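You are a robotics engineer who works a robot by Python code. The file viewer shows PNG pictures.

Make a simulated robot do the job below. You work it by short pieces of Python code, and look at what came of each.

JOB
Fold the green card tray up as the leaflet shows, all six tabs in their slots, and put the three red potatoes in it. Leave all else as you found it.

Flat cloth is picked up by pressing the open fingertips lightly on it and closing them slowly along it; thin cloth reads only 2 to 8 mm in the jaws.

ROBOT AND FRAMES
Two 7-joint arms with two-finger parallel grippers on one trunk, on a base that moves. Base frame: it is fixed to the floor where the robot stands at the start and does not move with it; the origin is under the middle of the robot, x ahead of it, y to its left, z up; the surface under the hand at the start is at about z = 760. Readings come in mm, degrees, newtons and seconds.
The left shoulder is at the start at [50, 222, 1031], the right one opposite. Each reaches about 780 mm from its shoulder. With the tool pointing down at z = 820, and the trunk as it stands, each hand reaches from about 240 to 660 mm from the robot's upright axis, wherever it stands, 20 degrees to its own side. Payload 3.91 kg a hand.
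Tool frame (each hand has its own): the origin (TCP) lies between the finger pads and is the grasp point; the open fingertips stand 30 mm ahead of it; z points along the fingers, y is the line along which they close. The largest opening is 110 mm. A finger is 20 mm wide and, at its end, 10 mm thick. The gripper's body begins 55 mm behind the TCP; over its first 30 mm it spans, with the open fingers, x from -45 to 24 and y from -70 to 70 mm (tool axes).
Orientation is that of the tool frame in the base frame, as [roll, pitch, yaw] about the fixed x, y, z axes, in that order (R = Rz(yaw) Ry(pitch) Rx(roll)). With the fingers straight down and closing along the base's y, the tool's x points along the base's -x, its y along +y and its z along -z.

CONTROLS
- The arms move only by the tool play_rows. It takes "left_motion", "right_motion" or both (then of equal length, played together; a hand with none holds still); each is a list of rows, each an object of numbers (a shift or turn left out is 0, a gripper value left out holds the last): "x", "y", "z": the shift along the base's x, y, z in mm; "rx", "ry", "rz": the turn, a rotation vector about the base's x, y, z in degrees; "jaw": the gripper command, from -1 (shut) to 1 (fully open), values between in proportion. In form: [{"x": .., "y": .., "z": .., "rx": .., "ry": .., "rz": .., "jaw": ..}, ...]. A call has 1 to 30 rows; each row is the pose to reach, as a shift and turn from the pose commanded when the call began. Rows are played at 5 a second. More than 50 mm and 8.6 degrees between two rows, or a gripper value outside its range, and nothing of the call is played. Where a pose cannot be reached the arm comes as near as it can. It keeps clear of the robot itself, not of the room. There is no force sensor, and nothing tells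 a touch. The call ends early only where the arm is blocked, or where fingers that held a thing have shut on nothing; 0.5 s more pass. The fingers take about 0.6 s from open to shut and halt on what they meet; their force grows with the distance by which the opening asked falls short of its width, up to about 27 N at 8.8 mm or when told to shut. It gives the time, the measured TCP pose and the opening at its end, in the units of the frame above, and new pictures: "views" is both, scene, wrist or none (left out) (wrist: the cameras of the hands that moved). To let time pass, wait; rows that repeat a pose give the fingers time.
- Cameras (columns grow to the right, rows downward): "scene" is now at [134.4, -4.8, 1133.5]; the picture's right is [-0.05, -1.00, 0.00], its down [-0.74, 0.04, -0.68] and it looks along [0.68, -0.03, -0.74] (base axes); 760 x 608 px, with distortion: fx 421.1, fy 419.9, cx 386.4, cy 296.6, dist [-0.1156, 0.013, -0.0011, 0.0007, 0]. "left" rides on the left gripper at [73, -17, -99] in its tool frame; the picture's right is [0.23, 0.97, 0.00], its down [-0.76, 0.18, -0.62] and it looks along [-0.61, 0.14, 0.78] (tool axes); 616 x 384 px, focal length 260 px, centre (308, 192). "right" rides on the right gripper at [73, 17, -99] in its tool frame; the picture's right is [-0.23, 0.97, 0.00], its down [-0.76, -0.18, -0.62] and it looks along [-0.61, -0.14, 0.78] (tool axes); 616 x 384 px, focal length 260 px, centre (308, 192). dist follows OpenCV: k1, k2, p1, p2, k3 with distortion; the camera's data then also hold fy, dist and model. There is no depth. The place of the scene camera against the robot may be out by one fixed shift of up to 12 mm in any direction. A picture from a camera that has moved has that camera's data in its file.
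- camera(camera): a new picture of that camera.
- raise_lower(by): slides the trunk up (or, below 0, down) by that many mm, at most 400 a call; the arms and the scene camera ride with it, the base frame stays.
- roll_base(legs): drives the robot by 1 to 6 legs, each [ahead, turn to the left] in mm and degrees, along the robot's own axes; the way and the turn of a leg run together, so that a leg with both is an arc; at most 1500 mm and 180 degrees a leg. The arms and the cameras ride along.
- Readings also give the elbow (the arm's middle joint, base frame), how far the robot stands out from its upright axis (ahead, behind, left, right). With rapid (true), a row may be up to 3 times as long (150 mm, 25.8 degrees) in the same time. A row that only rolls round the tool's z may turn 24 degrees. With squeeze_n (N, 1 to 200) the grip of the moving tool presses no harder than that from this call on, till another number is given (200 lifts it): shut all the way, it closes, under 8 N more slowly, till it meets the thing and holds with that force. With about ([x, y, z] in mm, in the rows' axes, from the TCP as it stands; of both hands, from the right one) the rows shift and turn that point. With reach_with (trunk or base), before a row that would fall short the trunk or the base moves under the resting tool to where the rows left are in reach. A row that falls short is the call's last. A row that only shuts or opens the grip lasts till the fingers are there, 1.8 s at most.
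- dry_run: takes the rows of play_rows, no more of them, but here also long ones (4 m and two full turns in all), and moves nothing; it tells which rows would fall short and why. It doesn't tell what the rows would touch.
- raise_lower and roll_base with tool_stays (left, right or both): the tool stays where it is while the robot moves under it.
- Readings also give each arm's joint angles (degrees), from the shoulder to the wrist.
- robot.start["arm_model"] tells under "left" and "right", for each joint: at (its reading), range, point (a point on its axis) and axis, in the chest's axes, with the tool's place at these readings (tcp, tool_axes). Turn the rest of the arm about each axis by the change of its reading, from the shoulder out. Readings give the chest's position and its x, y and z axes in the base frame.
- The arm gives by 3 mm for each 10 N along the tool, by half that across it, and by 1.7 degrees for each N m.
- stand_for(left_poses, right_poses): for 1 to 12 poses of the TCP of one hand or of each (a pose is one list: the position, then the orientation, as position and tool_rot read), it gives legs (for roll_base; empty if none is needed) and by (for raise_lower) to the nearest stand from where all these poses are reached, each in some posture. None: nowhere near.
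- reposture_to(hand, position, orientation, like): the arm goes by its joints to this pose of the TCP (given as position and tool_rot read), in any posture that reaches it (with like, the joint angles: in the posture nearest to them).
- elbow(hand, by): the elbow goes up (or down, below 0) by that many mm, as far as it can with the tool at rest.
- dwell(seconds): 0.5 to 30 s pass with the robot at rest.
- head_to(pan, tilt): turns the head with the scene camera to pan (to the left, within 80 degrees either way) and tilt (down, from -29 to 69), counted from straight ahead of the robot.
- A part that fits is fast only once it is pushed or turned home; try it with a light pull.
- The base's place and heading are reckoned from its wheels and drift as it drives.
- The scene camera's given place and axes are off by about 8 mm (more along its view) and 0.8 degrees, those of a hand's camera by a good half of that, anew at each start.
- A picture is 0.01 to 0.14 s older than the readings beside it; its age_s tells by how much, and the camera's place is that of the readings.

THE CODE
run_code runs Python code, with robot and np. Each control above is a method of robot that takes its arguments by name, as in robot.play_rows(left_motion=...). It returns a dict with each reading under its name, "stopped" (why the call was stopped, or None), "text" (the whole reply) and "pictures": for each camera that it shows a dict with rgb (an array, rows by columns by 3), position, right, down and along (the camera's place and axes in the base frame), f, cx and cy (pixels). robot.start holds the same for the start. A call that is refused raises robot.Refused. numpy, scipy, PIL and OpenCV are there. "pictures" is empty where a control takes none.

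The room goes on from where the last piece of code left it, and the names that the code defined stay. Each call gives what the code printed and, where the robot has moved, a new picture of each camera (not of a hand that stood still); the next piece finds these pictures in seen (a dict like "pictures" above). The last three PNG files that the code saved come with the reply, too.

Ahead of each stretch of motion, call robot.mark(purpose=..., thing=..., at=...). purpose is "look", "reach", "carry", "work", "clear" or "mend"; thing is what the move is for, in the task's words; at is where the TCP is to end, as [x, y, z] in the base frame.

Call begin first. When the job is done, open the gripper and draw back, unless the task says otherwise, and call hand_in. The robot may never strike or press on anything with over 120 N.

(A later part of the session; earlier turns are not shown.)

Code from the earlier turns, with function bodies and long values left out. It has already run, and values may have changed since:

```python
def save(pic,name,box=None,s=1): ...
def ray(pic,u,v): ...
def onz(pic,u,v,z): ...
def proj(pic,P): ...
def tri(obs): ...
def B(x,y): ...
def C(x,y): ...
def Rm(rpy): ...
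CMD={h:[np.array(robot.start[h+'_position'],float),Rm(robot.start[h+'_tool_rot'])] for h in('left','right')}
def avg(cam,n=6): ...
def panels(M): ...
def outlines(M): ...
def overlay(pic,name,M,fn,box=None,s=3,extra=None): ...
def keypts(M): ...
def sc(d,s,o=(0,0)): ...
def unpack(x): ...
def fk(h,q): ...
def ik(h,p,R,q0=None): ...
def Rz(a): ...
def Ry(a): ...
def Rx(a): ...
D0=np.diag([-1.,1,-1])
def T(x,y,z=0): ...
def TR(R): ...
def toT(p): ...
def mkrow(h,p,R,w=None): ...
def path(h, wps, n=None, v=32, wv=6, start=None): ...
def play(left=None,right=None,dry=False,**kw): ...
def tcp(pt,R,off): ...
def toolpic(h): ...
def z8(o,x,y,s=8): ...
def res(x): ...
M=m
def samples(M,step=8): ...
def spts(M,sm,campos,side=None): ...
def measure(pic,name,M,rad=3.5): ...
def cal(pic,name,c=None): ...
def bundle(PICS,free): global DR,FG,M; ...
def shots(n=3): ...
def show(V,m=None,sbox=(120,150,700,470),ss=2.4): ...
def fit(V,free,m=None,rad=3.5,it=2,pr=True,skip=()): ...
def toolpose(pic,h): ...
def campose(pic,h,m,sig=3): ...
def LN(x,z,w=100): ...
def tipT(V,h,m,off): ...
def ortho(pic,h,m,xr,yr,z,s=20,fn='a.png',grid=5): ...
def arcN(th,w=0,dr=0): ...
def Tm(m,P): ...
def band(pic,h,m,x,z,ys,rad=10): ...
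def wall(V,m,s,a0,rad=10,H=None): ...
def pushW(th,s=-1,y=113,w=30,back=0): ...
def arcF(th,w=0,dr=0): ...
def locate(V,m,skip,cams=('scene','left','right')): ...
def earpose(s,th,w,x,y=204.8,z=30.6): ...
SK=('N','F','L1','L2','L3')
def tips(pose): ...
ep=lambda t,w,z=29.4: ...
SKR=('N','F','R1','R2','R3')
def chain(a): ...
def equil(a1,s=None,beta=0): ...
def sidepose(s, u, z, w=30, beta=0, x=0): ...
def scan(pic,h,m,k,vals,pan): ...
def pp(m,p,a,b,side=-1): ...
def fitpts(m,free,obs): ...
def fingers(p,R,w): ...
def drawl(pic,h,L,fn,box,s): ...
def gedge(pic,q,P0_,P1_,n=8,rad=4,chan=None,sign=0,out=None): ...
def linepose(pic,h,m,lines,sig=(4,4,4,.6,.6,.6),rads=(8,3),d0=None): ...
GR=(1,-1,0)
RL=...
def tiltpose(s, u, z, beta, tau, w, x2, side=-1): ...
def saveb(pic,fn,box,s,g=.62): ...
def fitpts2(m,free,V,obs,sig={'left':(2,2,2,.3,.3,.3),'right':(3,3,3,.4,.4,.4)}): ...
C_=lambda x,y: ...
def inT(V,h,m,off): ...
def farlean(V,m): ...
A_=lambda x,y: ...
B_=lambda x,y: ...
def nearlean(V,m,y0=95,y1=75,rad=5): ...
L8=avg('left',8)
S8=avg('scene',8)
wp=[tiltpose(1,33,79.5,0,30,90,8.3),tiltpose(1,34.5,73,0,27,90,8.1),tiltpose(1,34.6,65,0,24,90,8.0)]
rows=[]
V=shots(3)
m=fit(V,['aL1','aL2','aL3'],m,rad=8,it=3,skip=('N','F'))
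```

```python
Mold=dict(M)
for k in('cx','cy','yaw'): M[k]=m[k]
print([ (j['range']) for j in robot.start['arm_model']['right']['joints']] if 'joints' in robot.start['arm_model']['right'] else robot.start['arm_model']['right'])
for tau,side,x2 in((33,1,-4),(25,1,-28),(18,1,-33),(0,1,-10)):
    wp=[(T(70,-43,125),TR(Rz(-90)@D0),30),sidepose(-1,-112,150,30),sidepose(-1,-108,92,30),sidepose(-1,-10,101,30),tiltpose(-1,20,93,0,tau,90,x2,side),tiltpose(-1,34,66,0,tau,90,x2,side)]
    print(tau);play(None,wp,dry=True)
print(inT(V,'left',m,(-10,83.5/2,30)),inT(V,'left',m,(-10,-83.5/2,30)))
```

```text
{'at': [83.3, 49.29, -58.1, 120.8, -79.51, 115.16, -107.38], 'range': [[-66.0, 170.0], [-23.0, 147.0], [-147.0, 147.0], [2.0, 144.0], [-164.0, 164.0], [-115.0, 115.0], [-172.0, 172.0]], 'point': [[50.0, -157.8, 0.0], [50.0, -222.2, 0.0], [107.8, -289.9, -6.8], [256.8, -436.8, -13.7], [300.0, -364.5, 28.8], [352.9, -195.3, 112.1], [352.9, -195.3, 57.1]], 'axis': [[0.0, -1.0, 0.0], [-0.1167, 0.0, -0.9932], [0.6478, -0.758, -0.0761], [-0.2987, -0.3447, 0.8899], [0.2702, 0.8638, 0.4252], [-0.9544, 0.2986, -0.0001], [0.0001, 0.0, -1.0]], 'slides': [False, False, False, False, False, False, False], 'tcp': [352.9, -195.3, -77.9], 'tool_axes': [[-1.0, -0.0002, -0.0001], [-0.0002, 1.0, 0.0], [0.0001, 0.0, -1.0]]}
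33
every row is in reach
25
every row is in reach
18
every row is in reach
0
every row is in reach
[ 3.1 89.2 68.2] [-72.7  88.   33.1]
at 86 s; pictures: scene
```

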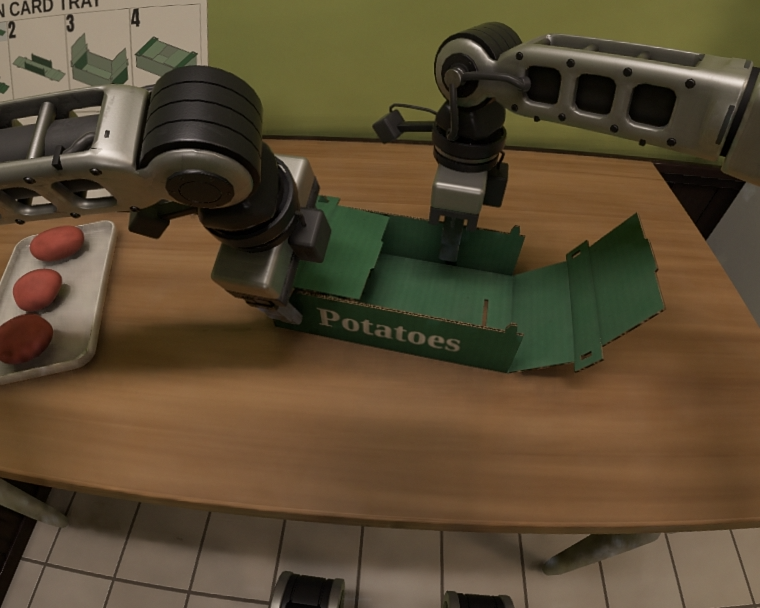

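```python
m=fit({'scene':V['scene']},['aR1','aR2','aR3'],m,rad=5,skip=('N','F'))
H,d,n=chain([m['aR1'],m['aR2'],m['aR3']]);print('free edge',H[2]+d[2]*67.3-1.45*n[2])
p,R,w=CMD['left'];c=p+R@np.array([0,w/2,30]);Q=Rz(M['yaw'])@Ry(.5)@Rz(-M['yaw'])
la=(c+Q@(p-c)+Rz(M['yaw'])@[.4,0,-3],Q@R,w)
robot.mark(purpose='clear',thing='green card tray: let go of the far long wall',at=T(72,-43,49).tolist())
R0=TR(Rz(-90)@D0)
play([la],[(CMD['right'][0]+Rz(M['yaw'])@[1.5,0,4],CMD['right'][1],26)])
tp=lambda u,z,tau,w,x2=-10:tiltpose(-1,u,z,0,tau,w,x2,1)
wp1=[(T(72,-56,105),R0,30),tp(-20,128,0,75,20),tp(-72,142,0,106,-6),tp(-102,139,0,110),tp(-113,121,0,110),tp(-108,105,0,110)]
rows1=path('right',wp1,v=36)
robot.mark(purpose='reach',thing='green card tray: right end flap',at=wp1[-1][0].tolist())
play(None,rows1)
V=shots(2);m=locate(V,m,SKR,('scene','left'));nearlean(V,m);print(wall(V,m,-1,90),wall(V,m,1,89));show(V,m)
```

```text
{'scene': 83} 0.84 {'aR1': (35.58, 0.37), 'aR2': (24.01, 0.96), 'aR3': (3.55, 0.97)}
free edge [-100.3  123.4]
left T [-45.   97.3  77.8] err(T) [ 0.  -0.6  6.4] rot [-0.2 -1.4 -0.1] w 83.6 q [ 82.  45. -86. 124.  61. -85. -16.]
right T [ 69.8 -43.1  49.8] err(T) [-1.3 -0.7  0.3] rot [ 0.1 -0.3 -0. ] w 26.2 q [  92.    9. -100.   66.  -85.   82.  -26.]
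t 87.1
left T [-44.8  97.3  77.8] err(T) [ 0.1 -0.7  6.4] rot [-0.1 -1.5 -0.1] w 83.6 q [ 83.  45. -86. 124.  61. -84. -16.]
right T [  44.2 -244.2  135.8] err(T) [-0.8 -1.2  0.8] rot [-0.2  0.  -0.2] w 109.8 q [102.  46. -96.  95. -82.  92. -33.]
t 89.7
{'scene': 27, 'left': 20} 0.77 {'cx': (607.33, 0.52), 'cy': (-64.22, 0.47), 'yaw': (-17.7, 0.11)}
near wall top edges x [-71.03, -70.91, -67.78, -67.74] centre -69.37
scene 11 angle 90.89 res 0.17
left 1 angle 90.7 res 0.0
x,z [-69.37, 64.34]
{'scene': np.float64(90.88579735830504), 'left': np.float64(90.69518757945163)} {}
at 90 s; pictures: scene, right, a.png, b.png, c.png
```

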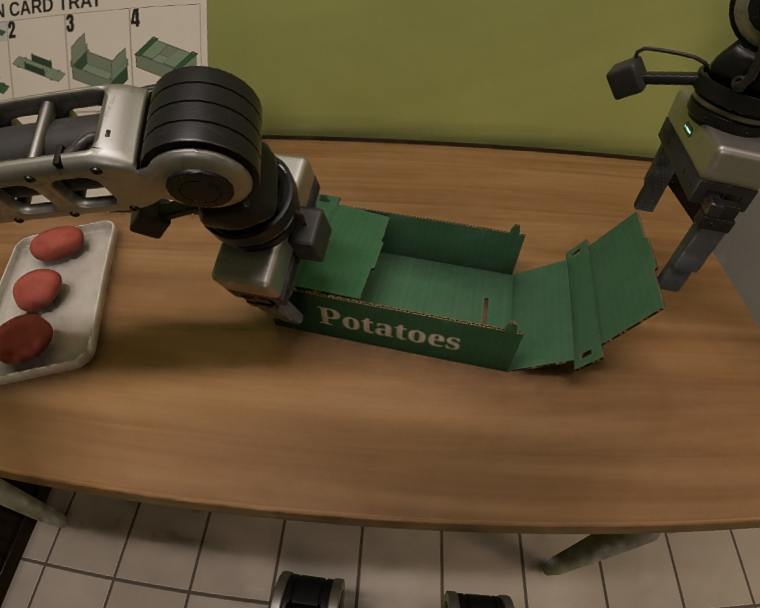

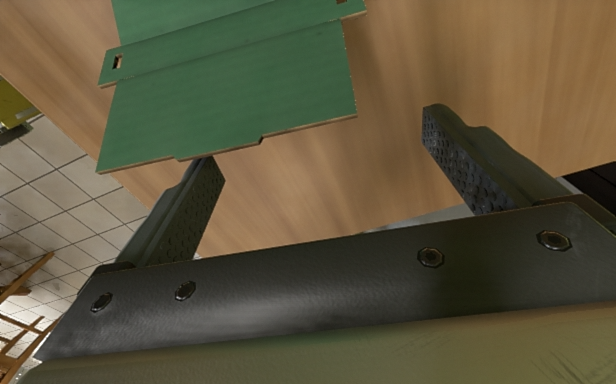

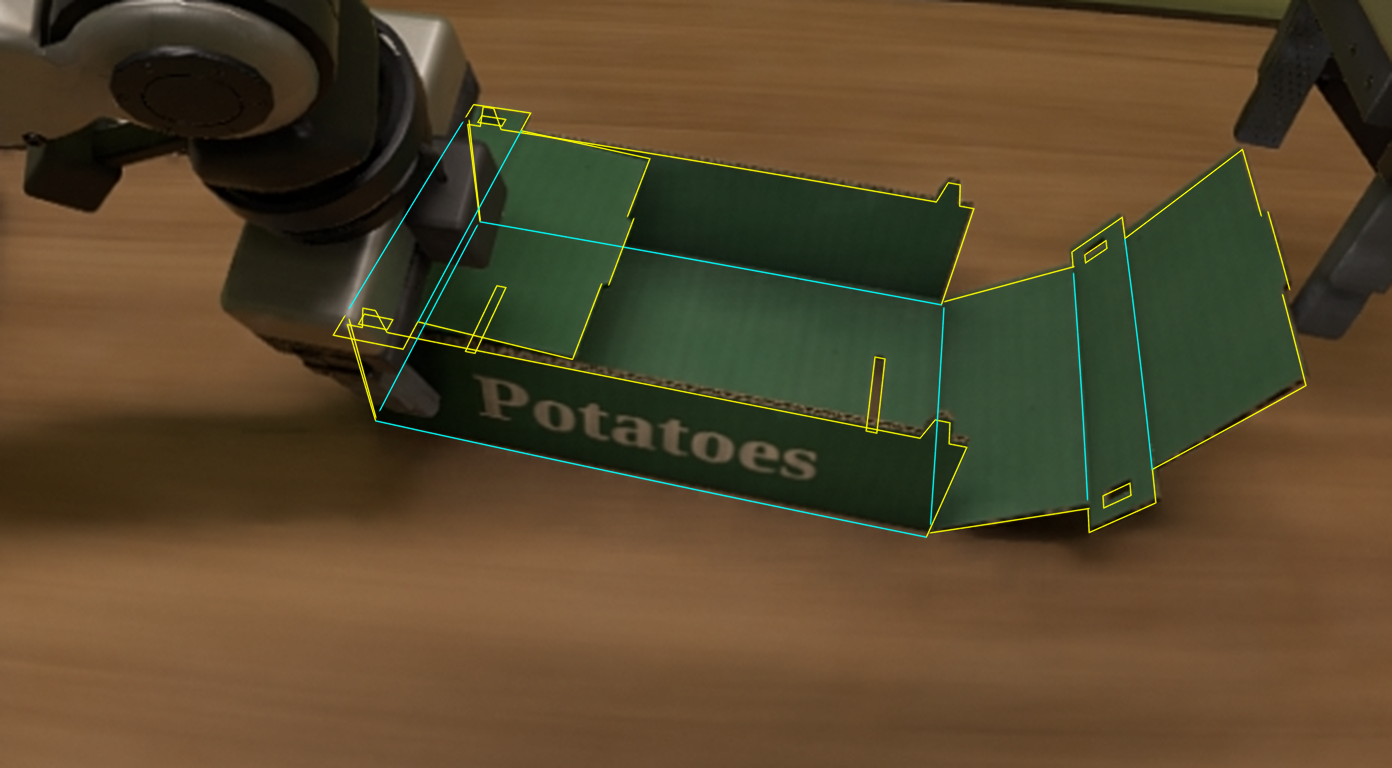

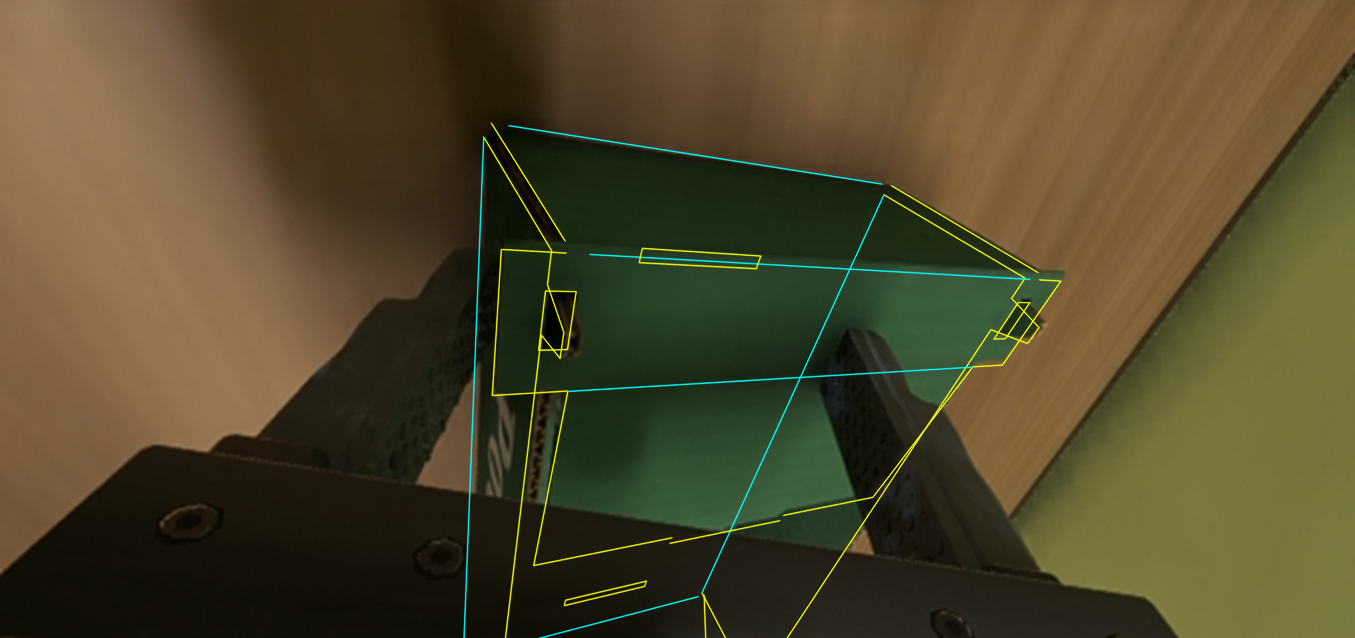

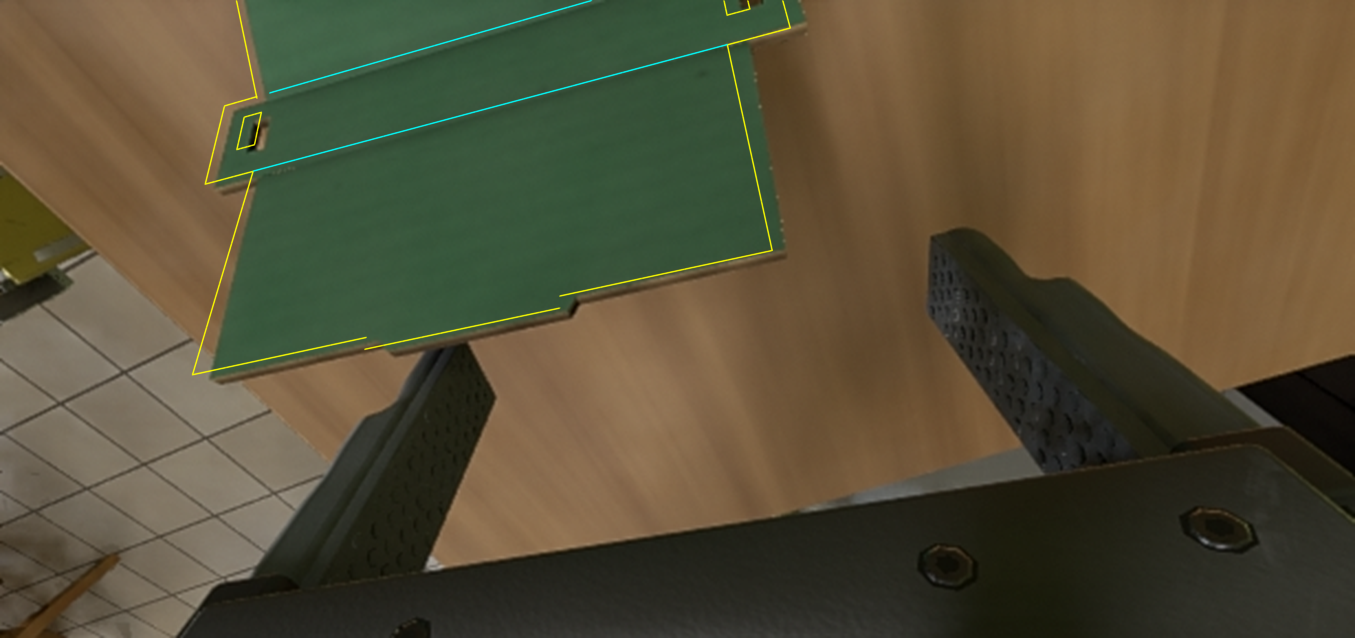

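```python
V=shots(3)
m1=dict(m,cx=M['cx'],cy=M['cy'],yaw=M['yaw'])
m1=fit({'scene':V['scene']},['cx','cy','yaw','aR1','aR2','aR3'],m1,rad=5,it=3,skip=SK)
m2=fit({'scene':V['scene'],'left':V['left']},['cx','cy','yaw','aR1','aR2','aR3','aL1','aL2','aL3'],m1,rad=5,it=3,skip=('N','F'))
nearlean(V,m2);print(wall(V,m2,-1,90),wall(V,m1,-1,90))
m3=fit({'scene':V['scene']},['aN','aF'],m1,rad=4,it=3,skip=('L1','L2','L3'))
overlay(V['scene'],'scene',m3,'a.png',(120,150,700,470),2.4)
saveb(V['left'],'b.png',(215,105,295,185),12,.5);saveb(V['left'],'c.png',(435,110,495,170),16,.5)
```

```text
{'scene': 62} 0.66 {'cx': (608.09, 0.66), 'cy': (-64.13, 0.79), 'yaw': (-17.23, 0.13), 'aR1': (35.9, 0.39), 'aR2': (24.23, 1.01), 'aR3': (3.14, 0.98)}
{'scene': 79, 'left': 23} 0.85 {'cx': (608.26, 0.45), 'cy': (-65.25, 0.5), 'yaw': (-17.34, 0.09), 'aR1': (36.03, 0.39), 'aR2': (23.68, 1.02), 'aR3': (3.88, 1.03), 'aL1': (90.41, 0.26), 'aL2': (90.49, 0.73), 'aL3': (3.06, 1.02)}
near wall top edges x [-71.98, -72.01, -68.85, -68.82] centre -70.41
scene 11 angle 89.94 res 0.15
scene 11 angle 90.39 res 0.16
{'scene': np.float64(89.94469102601006)} {'scene': np.float64(90.38590334887571)}
{'scene': 112} 0.89 {'aN': (89.6, 0.21), 'aF': (90.3, 0.24)}
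at 90 s; pictures: a.png, b.png, c.png
```

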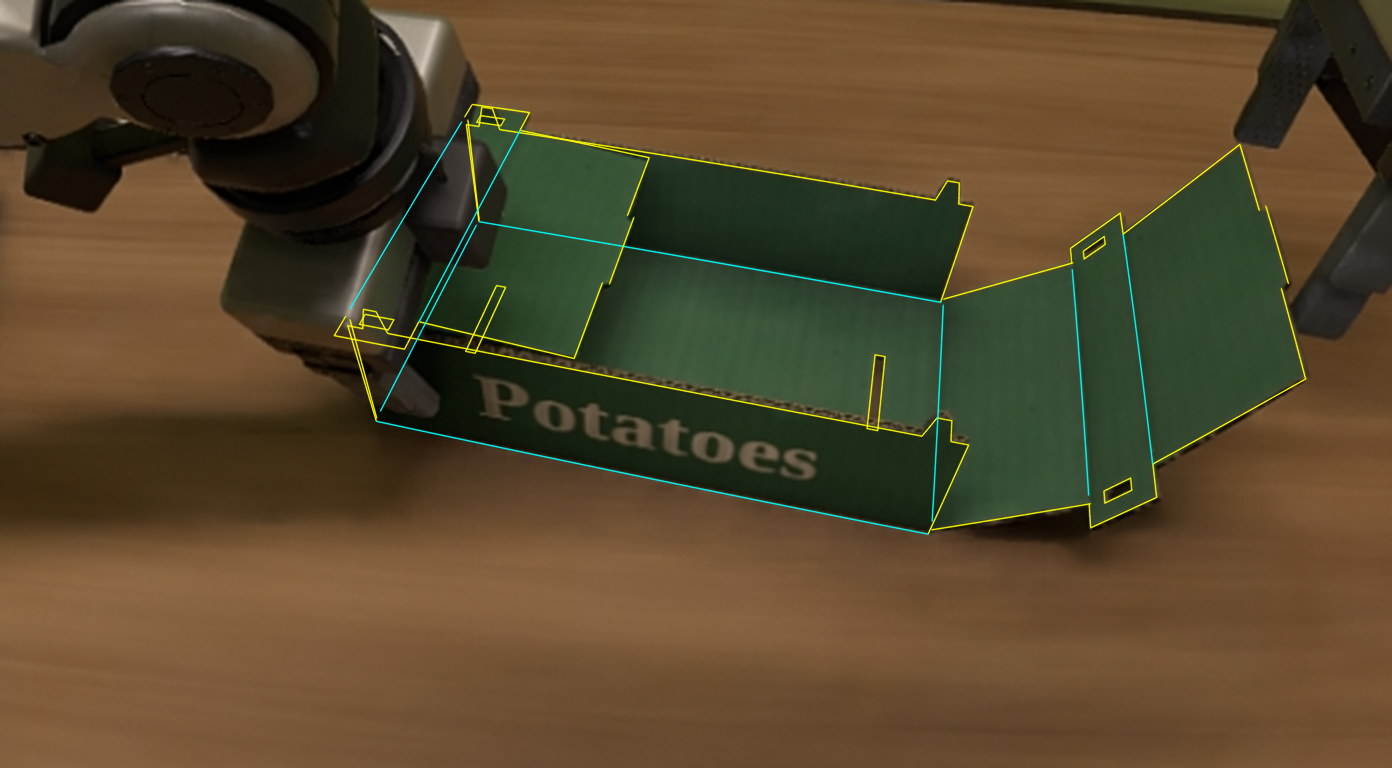

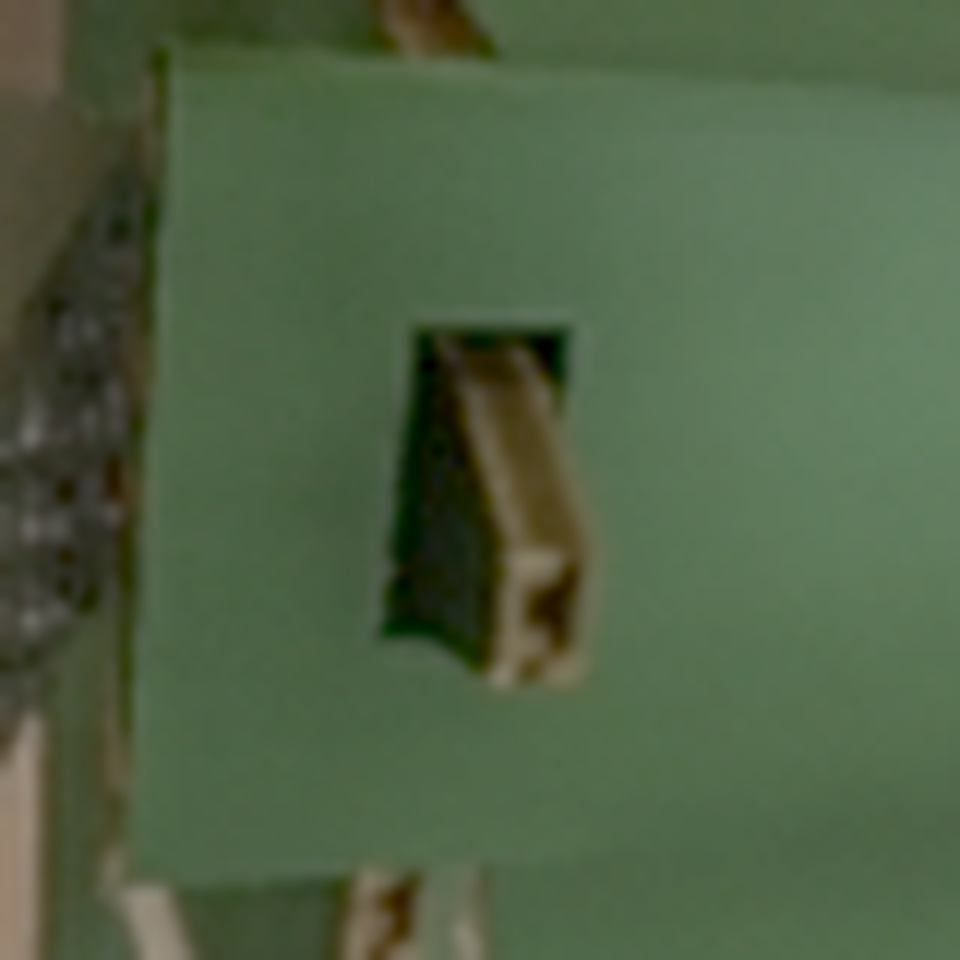

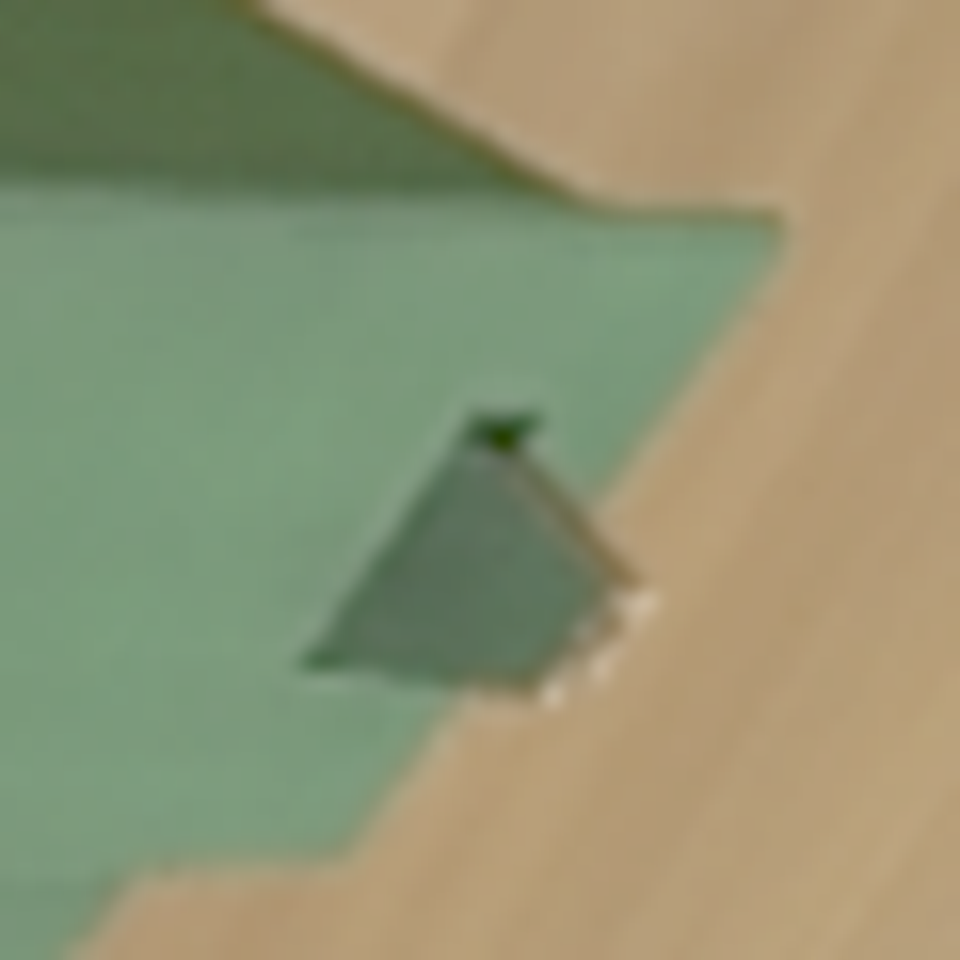

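```python
m=dict(m2,cx=608.15,cy=-64.5,yaw=-17.27)
for k in('cx','cy','yaw'): M[k]=m[k]
wp2=[tp(-92,102,0,110),tp(-66,100,5,110),tp(-35,100,13,110),tp(-10,99,23,110),tp(5,95.8,29,110),tp(13,93,31,105)]
rows2=path('right',wp2,v=16,wv=4.5);print(len(rows2))
play(None,rows2,dry=True)
robot.mark(purpose='work',thing='green card tray: right end wall up',at=wp2[-1][0].tolist())
play(None,rows2)
V=shots(3)
m=fit({'scene':V['scene']},['cx','cy','yaw'],m,rad=5,it=3,skip=('R1','R2','R3','N','F'))
m=dict(m,aR1=84,aR2=45,aR3=4)
m=fit({'scene':V['scene']},['aR1','aR2','aR3'],m,rad=8,it=3,skip=SK)
show(V,m)
```

```text
12
every row is in reach
left T [-46.5  97.7  77.8] err(T) [ 0.2 -0.6  6.4] rot [-0.1 -1.5  0. ] w 83.6 q [ 83.  45. -86. 124.  61. -84. -16.]
right T [  48.6 -122.5   92.1] err(T) [-1.8 -0.5  0.4] rot [-0.   0.1  0.1] w 104.9 q [ 91.  12. -96.  48. -64. 109. -44.]
t 92.5
{'scene': 29} 0.9 {'cx': (608.74, 0.77), 'cy': (-64.14, 0.82), 'yaw': (-17.17, 0.21)}
{'scene': 41} 1.13 {'aR1': (89.18, 0.37), 'aR2': (31.47, 1.24), 'aR3': (4.14, 1.21)}
at 93 s; pictures: scene, right, a.png, b.png, c.png
```

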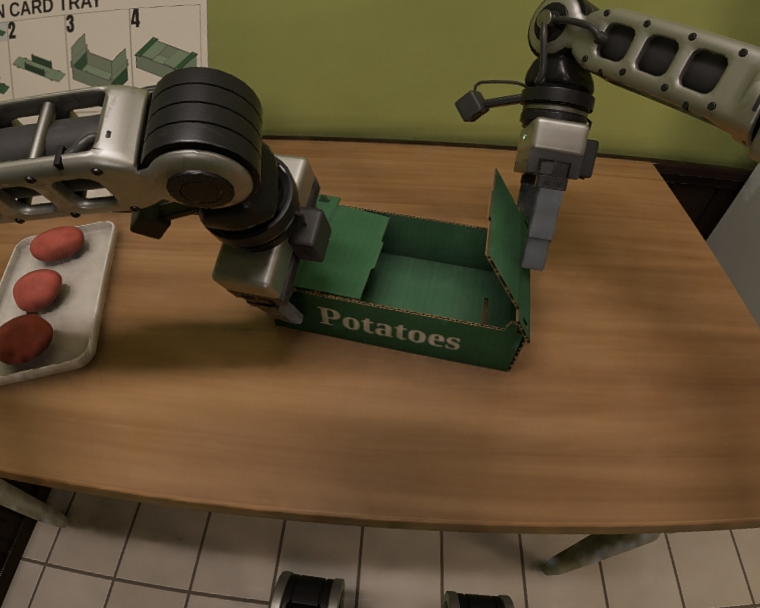

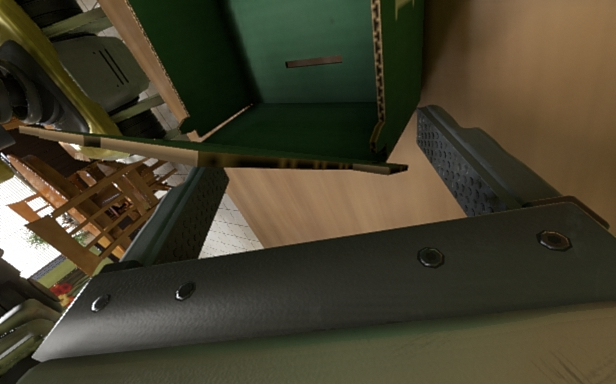

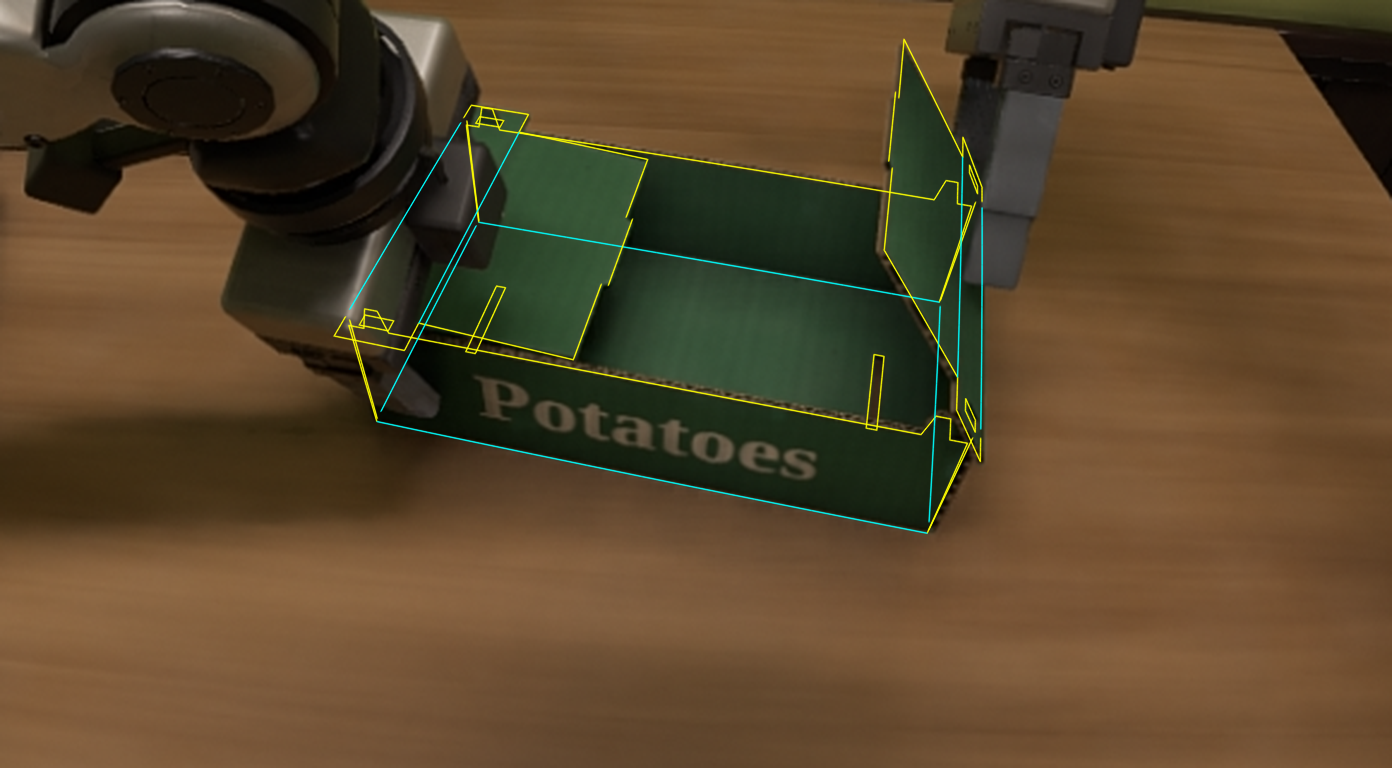

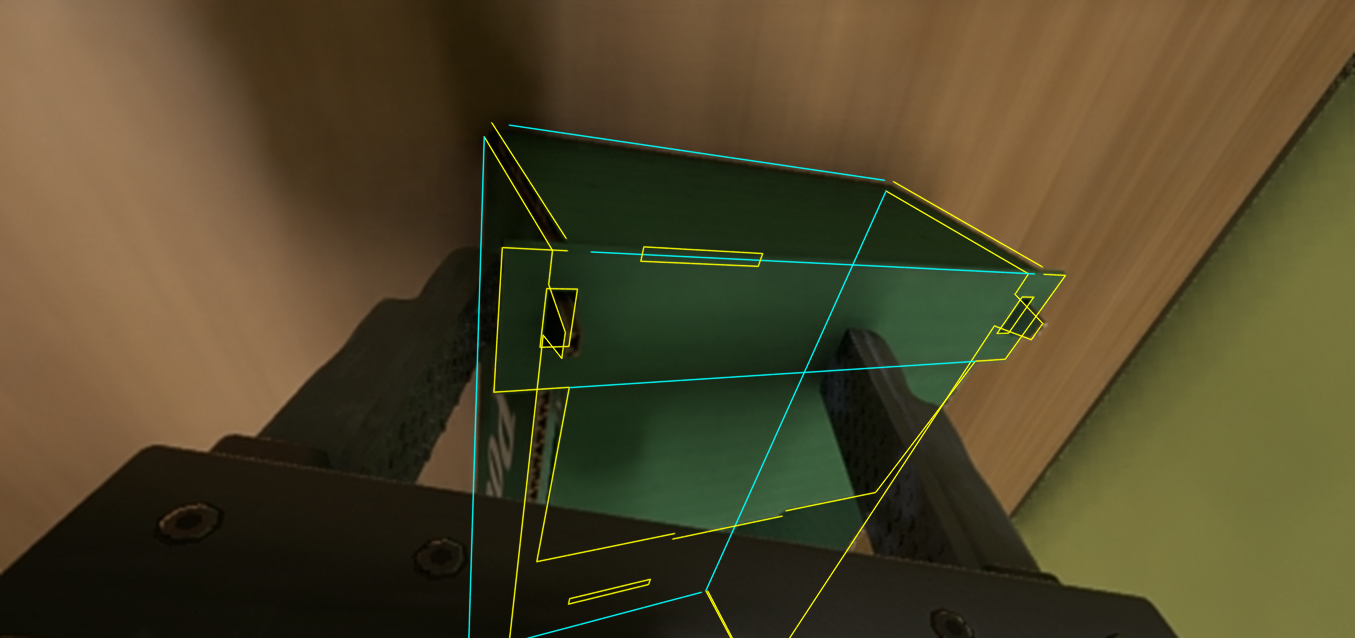

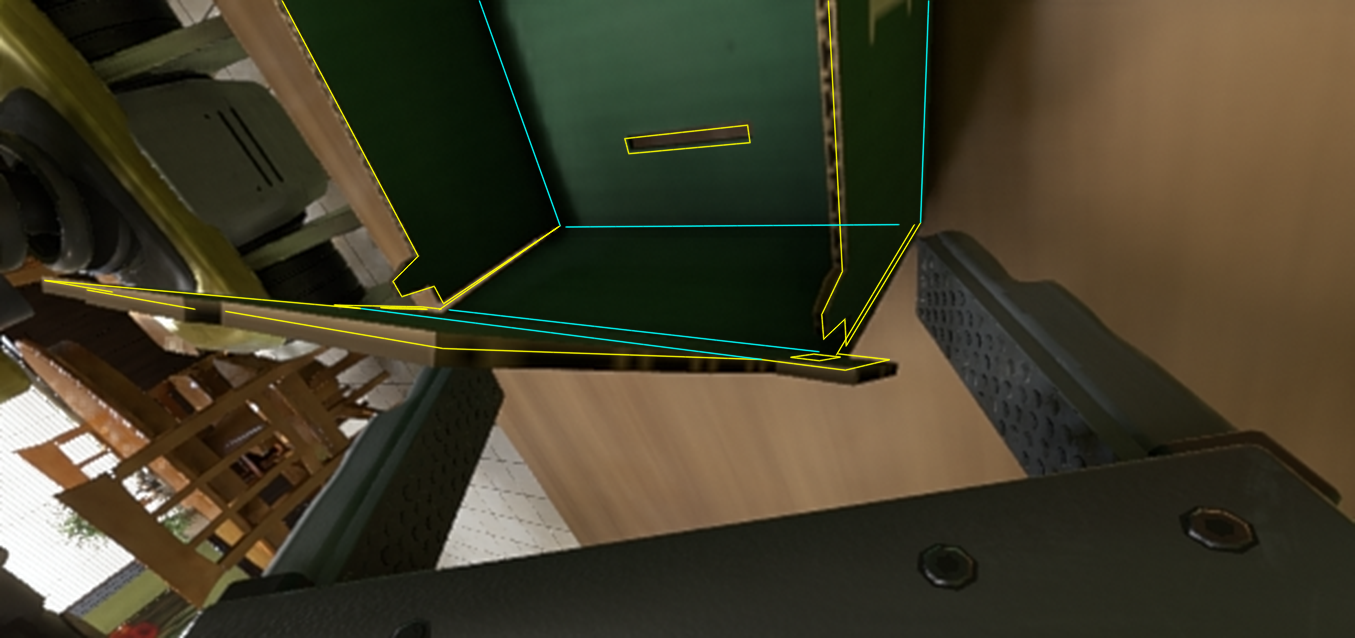

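```python
print(RL)
R8=avg('right',8)
saveb(R8,'a.png',(270,0,440,185),6,.45);saveb(R8,'b.png',(150,70,290,160),8,.45)
S8=avg('scene',8);saveb(S8,'c.png',(470,280,560,380),10,.5)
```

```text
[((-68.5, 10, 1.45), (-68.5, -118, 1.45), 8, (0, -1, 0), (-1, 0, 0)), ((71.45, 15, 0), (71.45, -25, 0), 4, (1, -1, 0), (1, 0, 0)), ((-20, -92.6, 1.45), (20, -92.6, 1.45), 4, (1, -1, 0), (0, -1, 0)), ((-20, -97.4, 1.45), (20, -97.4, 1.45), 4, (1, -1, 0), (0, 1, 0)), ((-22.9, -94, 1.45), (-22.9, -96.5, 1.45), 2, (1, -1, 0), (1, 0, 0))]
at 93 s; pictures: a.png, b.png, c.png
```

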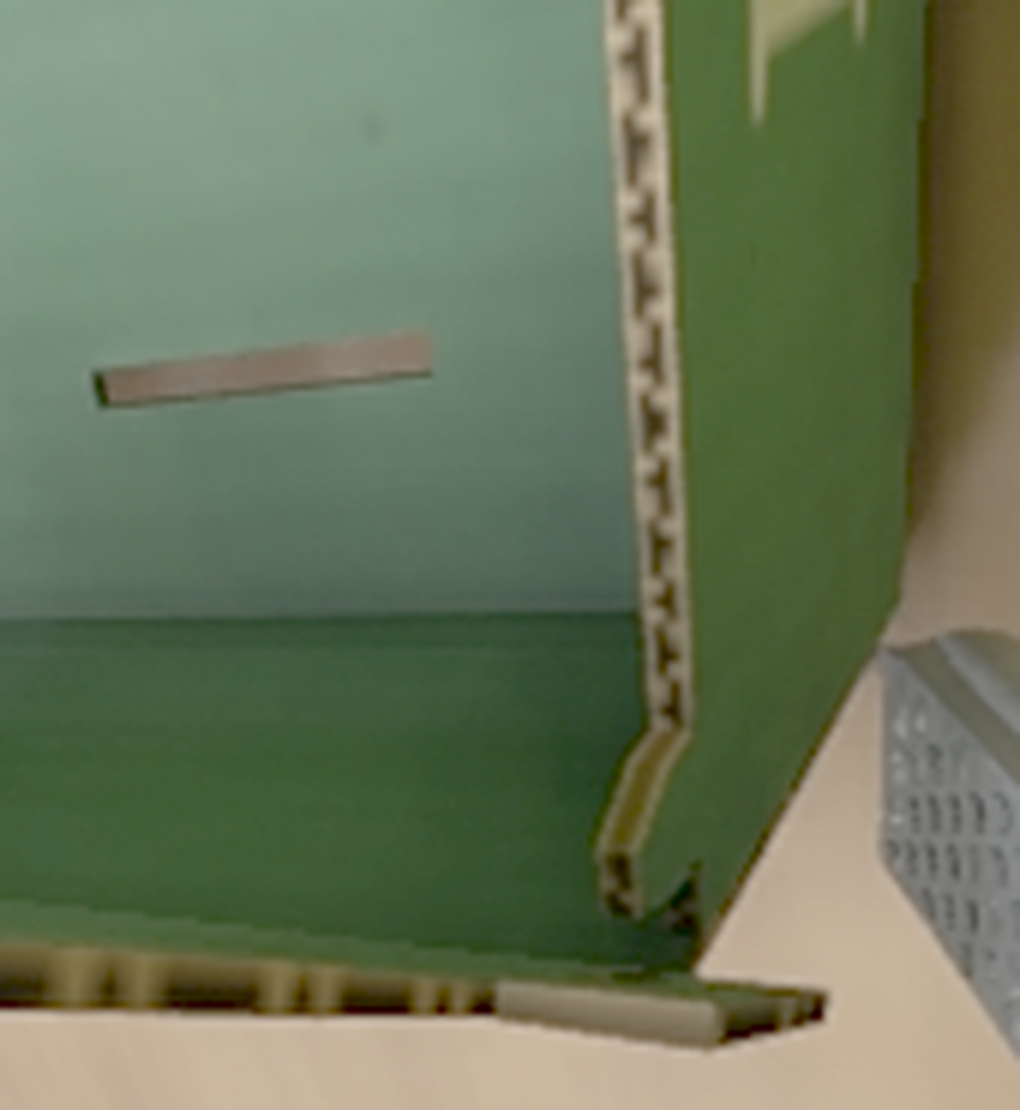

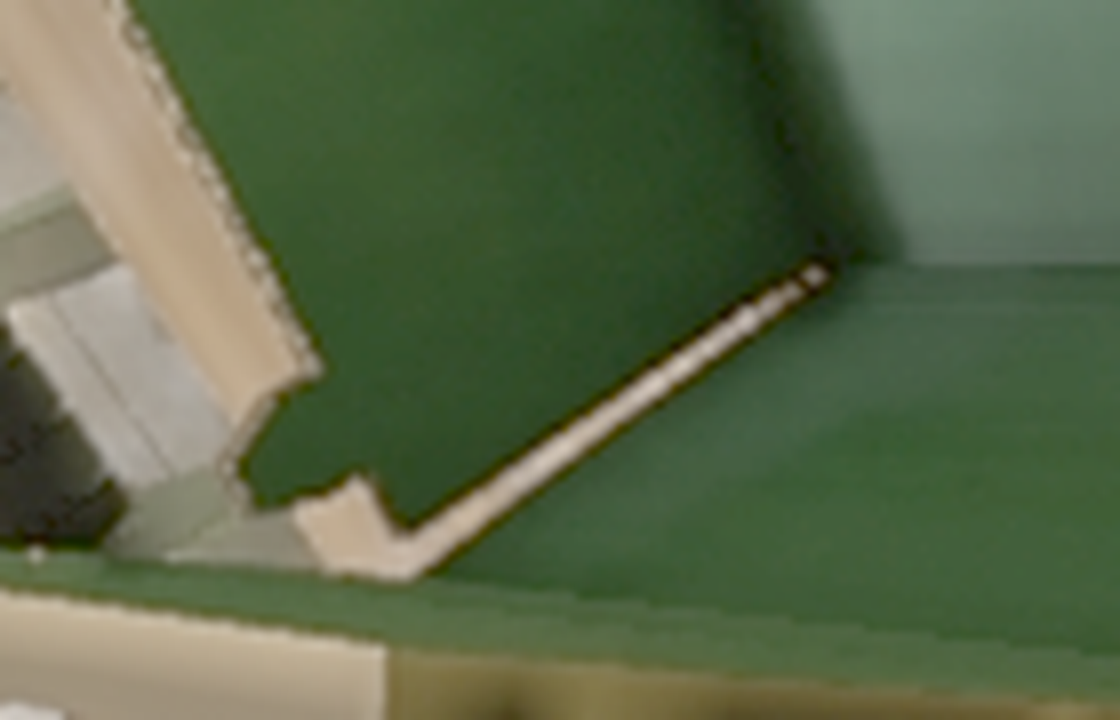

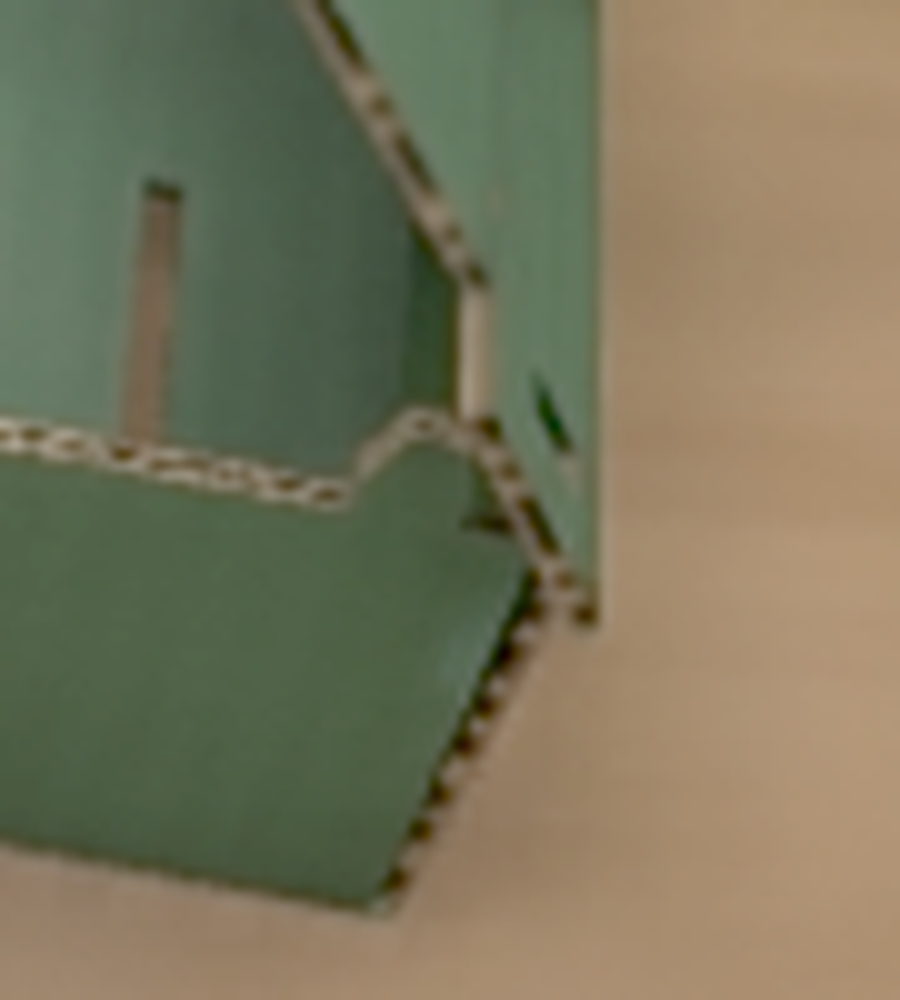

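```python
RL2=[((71.45,-55,0),(71.45,-118,0),6,(1,-1,0),(1,0,0)),((-20,-92.6,1.45),(20,-92.6,1.45),4,(1,-1,0),(0,-1,0)),((-20,-97.4,1.45),(20,-97.4,1.45),4,(1,-1,0),(0,1,0)),((-22.9,-94,1.45),(-22.9,-96.5,1.45),2,(0,-1,0),(1,0,0)),((22.9,-94,1.45),(22.9,-96.5,1.45),2,(1,-1,0),(-1,0,0))]
def farlean2(pic,m,y0=-70,y1=-102):
    q=cal(pic,'right');o=[]
    for x,sg in((68.55,1),(71.45,-1)):
        ob=gedge(pic,q,Tm(m,(x,y0,63.9))[0],Tm(m,(x,y1,63.9))[0],3,4,GR,0,Rz(m['yaw'])@[sg,0,0])
        for P,uv,n,t in ob: o.append(((onz(q,*uv,m['cz']+63.9)-[m['cx'],m['cy'],0])@Rz(m['yaw']))[0])
    print('far wall top edges x',np.round(o,2).tolist(),'centre',np.mean(o).round(2))
linepose(R8,'right',m,RL2,sig=(2,2,2,.4,.4,.4),rads=(4,2));farlean2(R8,m)
W={'right':R8}
print('f2',inT(W,'right',m,(10,-104.9/2,30)),'f1',inT(W,'right',m,(10,104.9/2,30)))
nearlean(V,m);print(wall(V,m,-1,90))
overlay(R8,'right',m,'c.png',(150,0,450,185),4.5)
```

```text
right d [-0.8, 0.53, 1.1, -0.04, -0.06, 0.16] res 0.45
far wall top edges x [68.27, 68.26, 68.19, 71.65, 71.67, 71.64] centre 69.95
f2 [ -11.7 -111.4   93.6] f1 [  78.1 -111.3   39.5]
near wall top edges x [-71.41, -71.41, -68.27, -68.25] centre -69.83
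scene 11 angle 90.02 res 0.12
{'scene': np.float64(90.01829750808774)}
at 93 s; pictures: c.png
```

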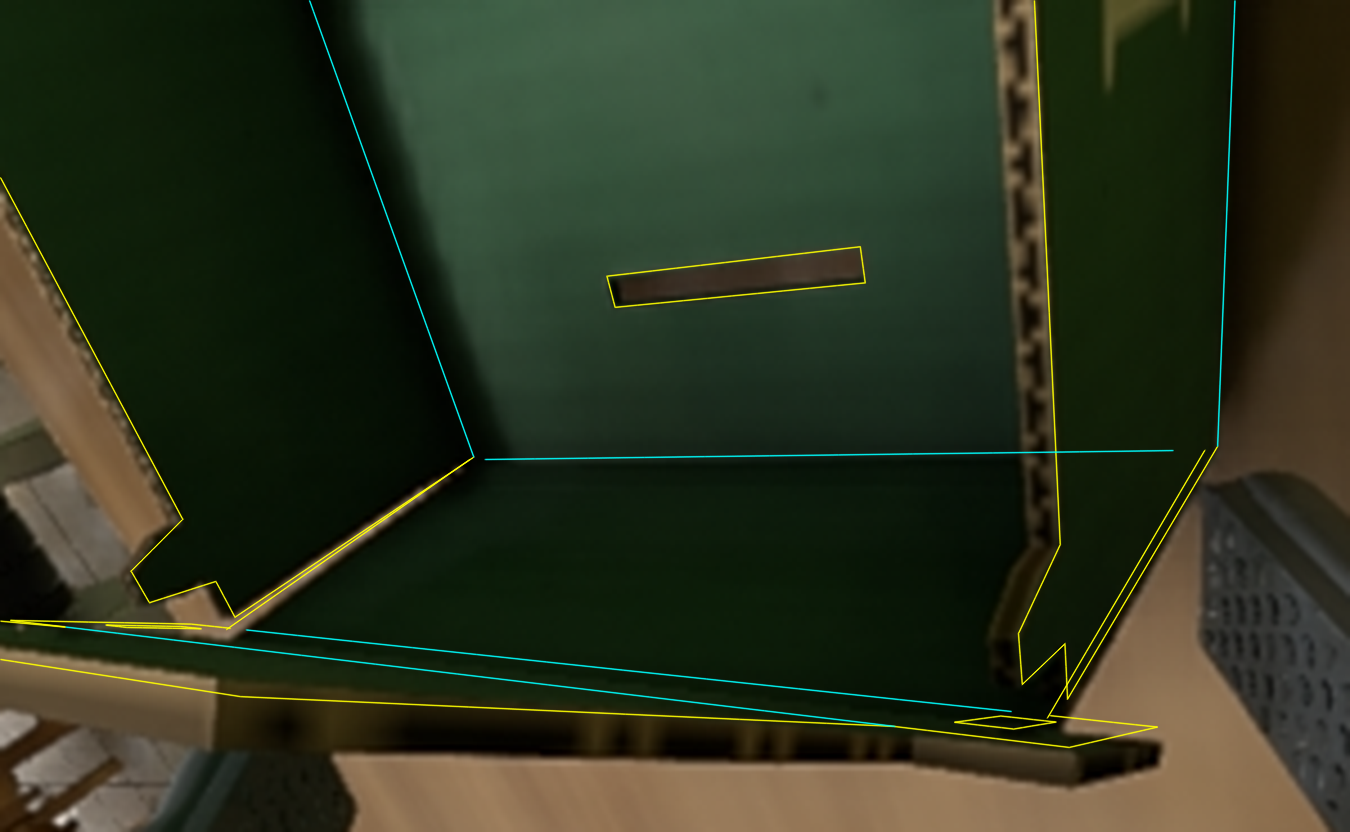

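```python
wp=[tp(17,92.8,31,105),tp(22,90.5,31,105),tp(26,87.3,31,105),tp(29,83.6,31,105)]
robot.mark(purpose='work',thing='green card tray: right ledge down over its two tabs',at=wp[-1][0].tolist())
play(None,path('right',wp,6))
V=shots(3)
m=dict(m,aR1=90,aR2=58,aR3=4)
m=fit({'scene':V['scene']},['cx','cy','yaw','aR1','aR2','aR3'],m,rad=6,it=3,skip=('N','F'))
overlay(V['scene'],'scene',m,'a.png',(120,150,700,470),2.4);saveb(V['scene'],'b.png',(460,200,570,380),6,.5);saveb(V['right'],'c.png',(300,100,450,230),7,.5)
```

```text
left T [-46.5  97.7  77.8] err(T) [ 0.3 -0.6  6.4] rot [-0.1 -1.5  0. ] w 83.7 q [ 83.  45. -86. 124.  61. -84. -16.]
right T [  49.5 -107.1   85. ] err(T) [-1.  -1.1  2.7] rot [-0.   0.2  0.1] w 105.3 q [ 90.   8. -96.  44. -64. 108. -45.]
t 94.1
{'scene': 48} 1.0 {'cx': (608.46, 0.7), 'cy': (-64.3, 0.81), 'yaw': (-17.22, 0.17), 'aR1': (90.23, 0.41), 'aR2': (59.03, 1.33), 'aR3': (4.21, 1.58)}
at 94 s; pictures: scene, right, a.png, b.png, c.png
```

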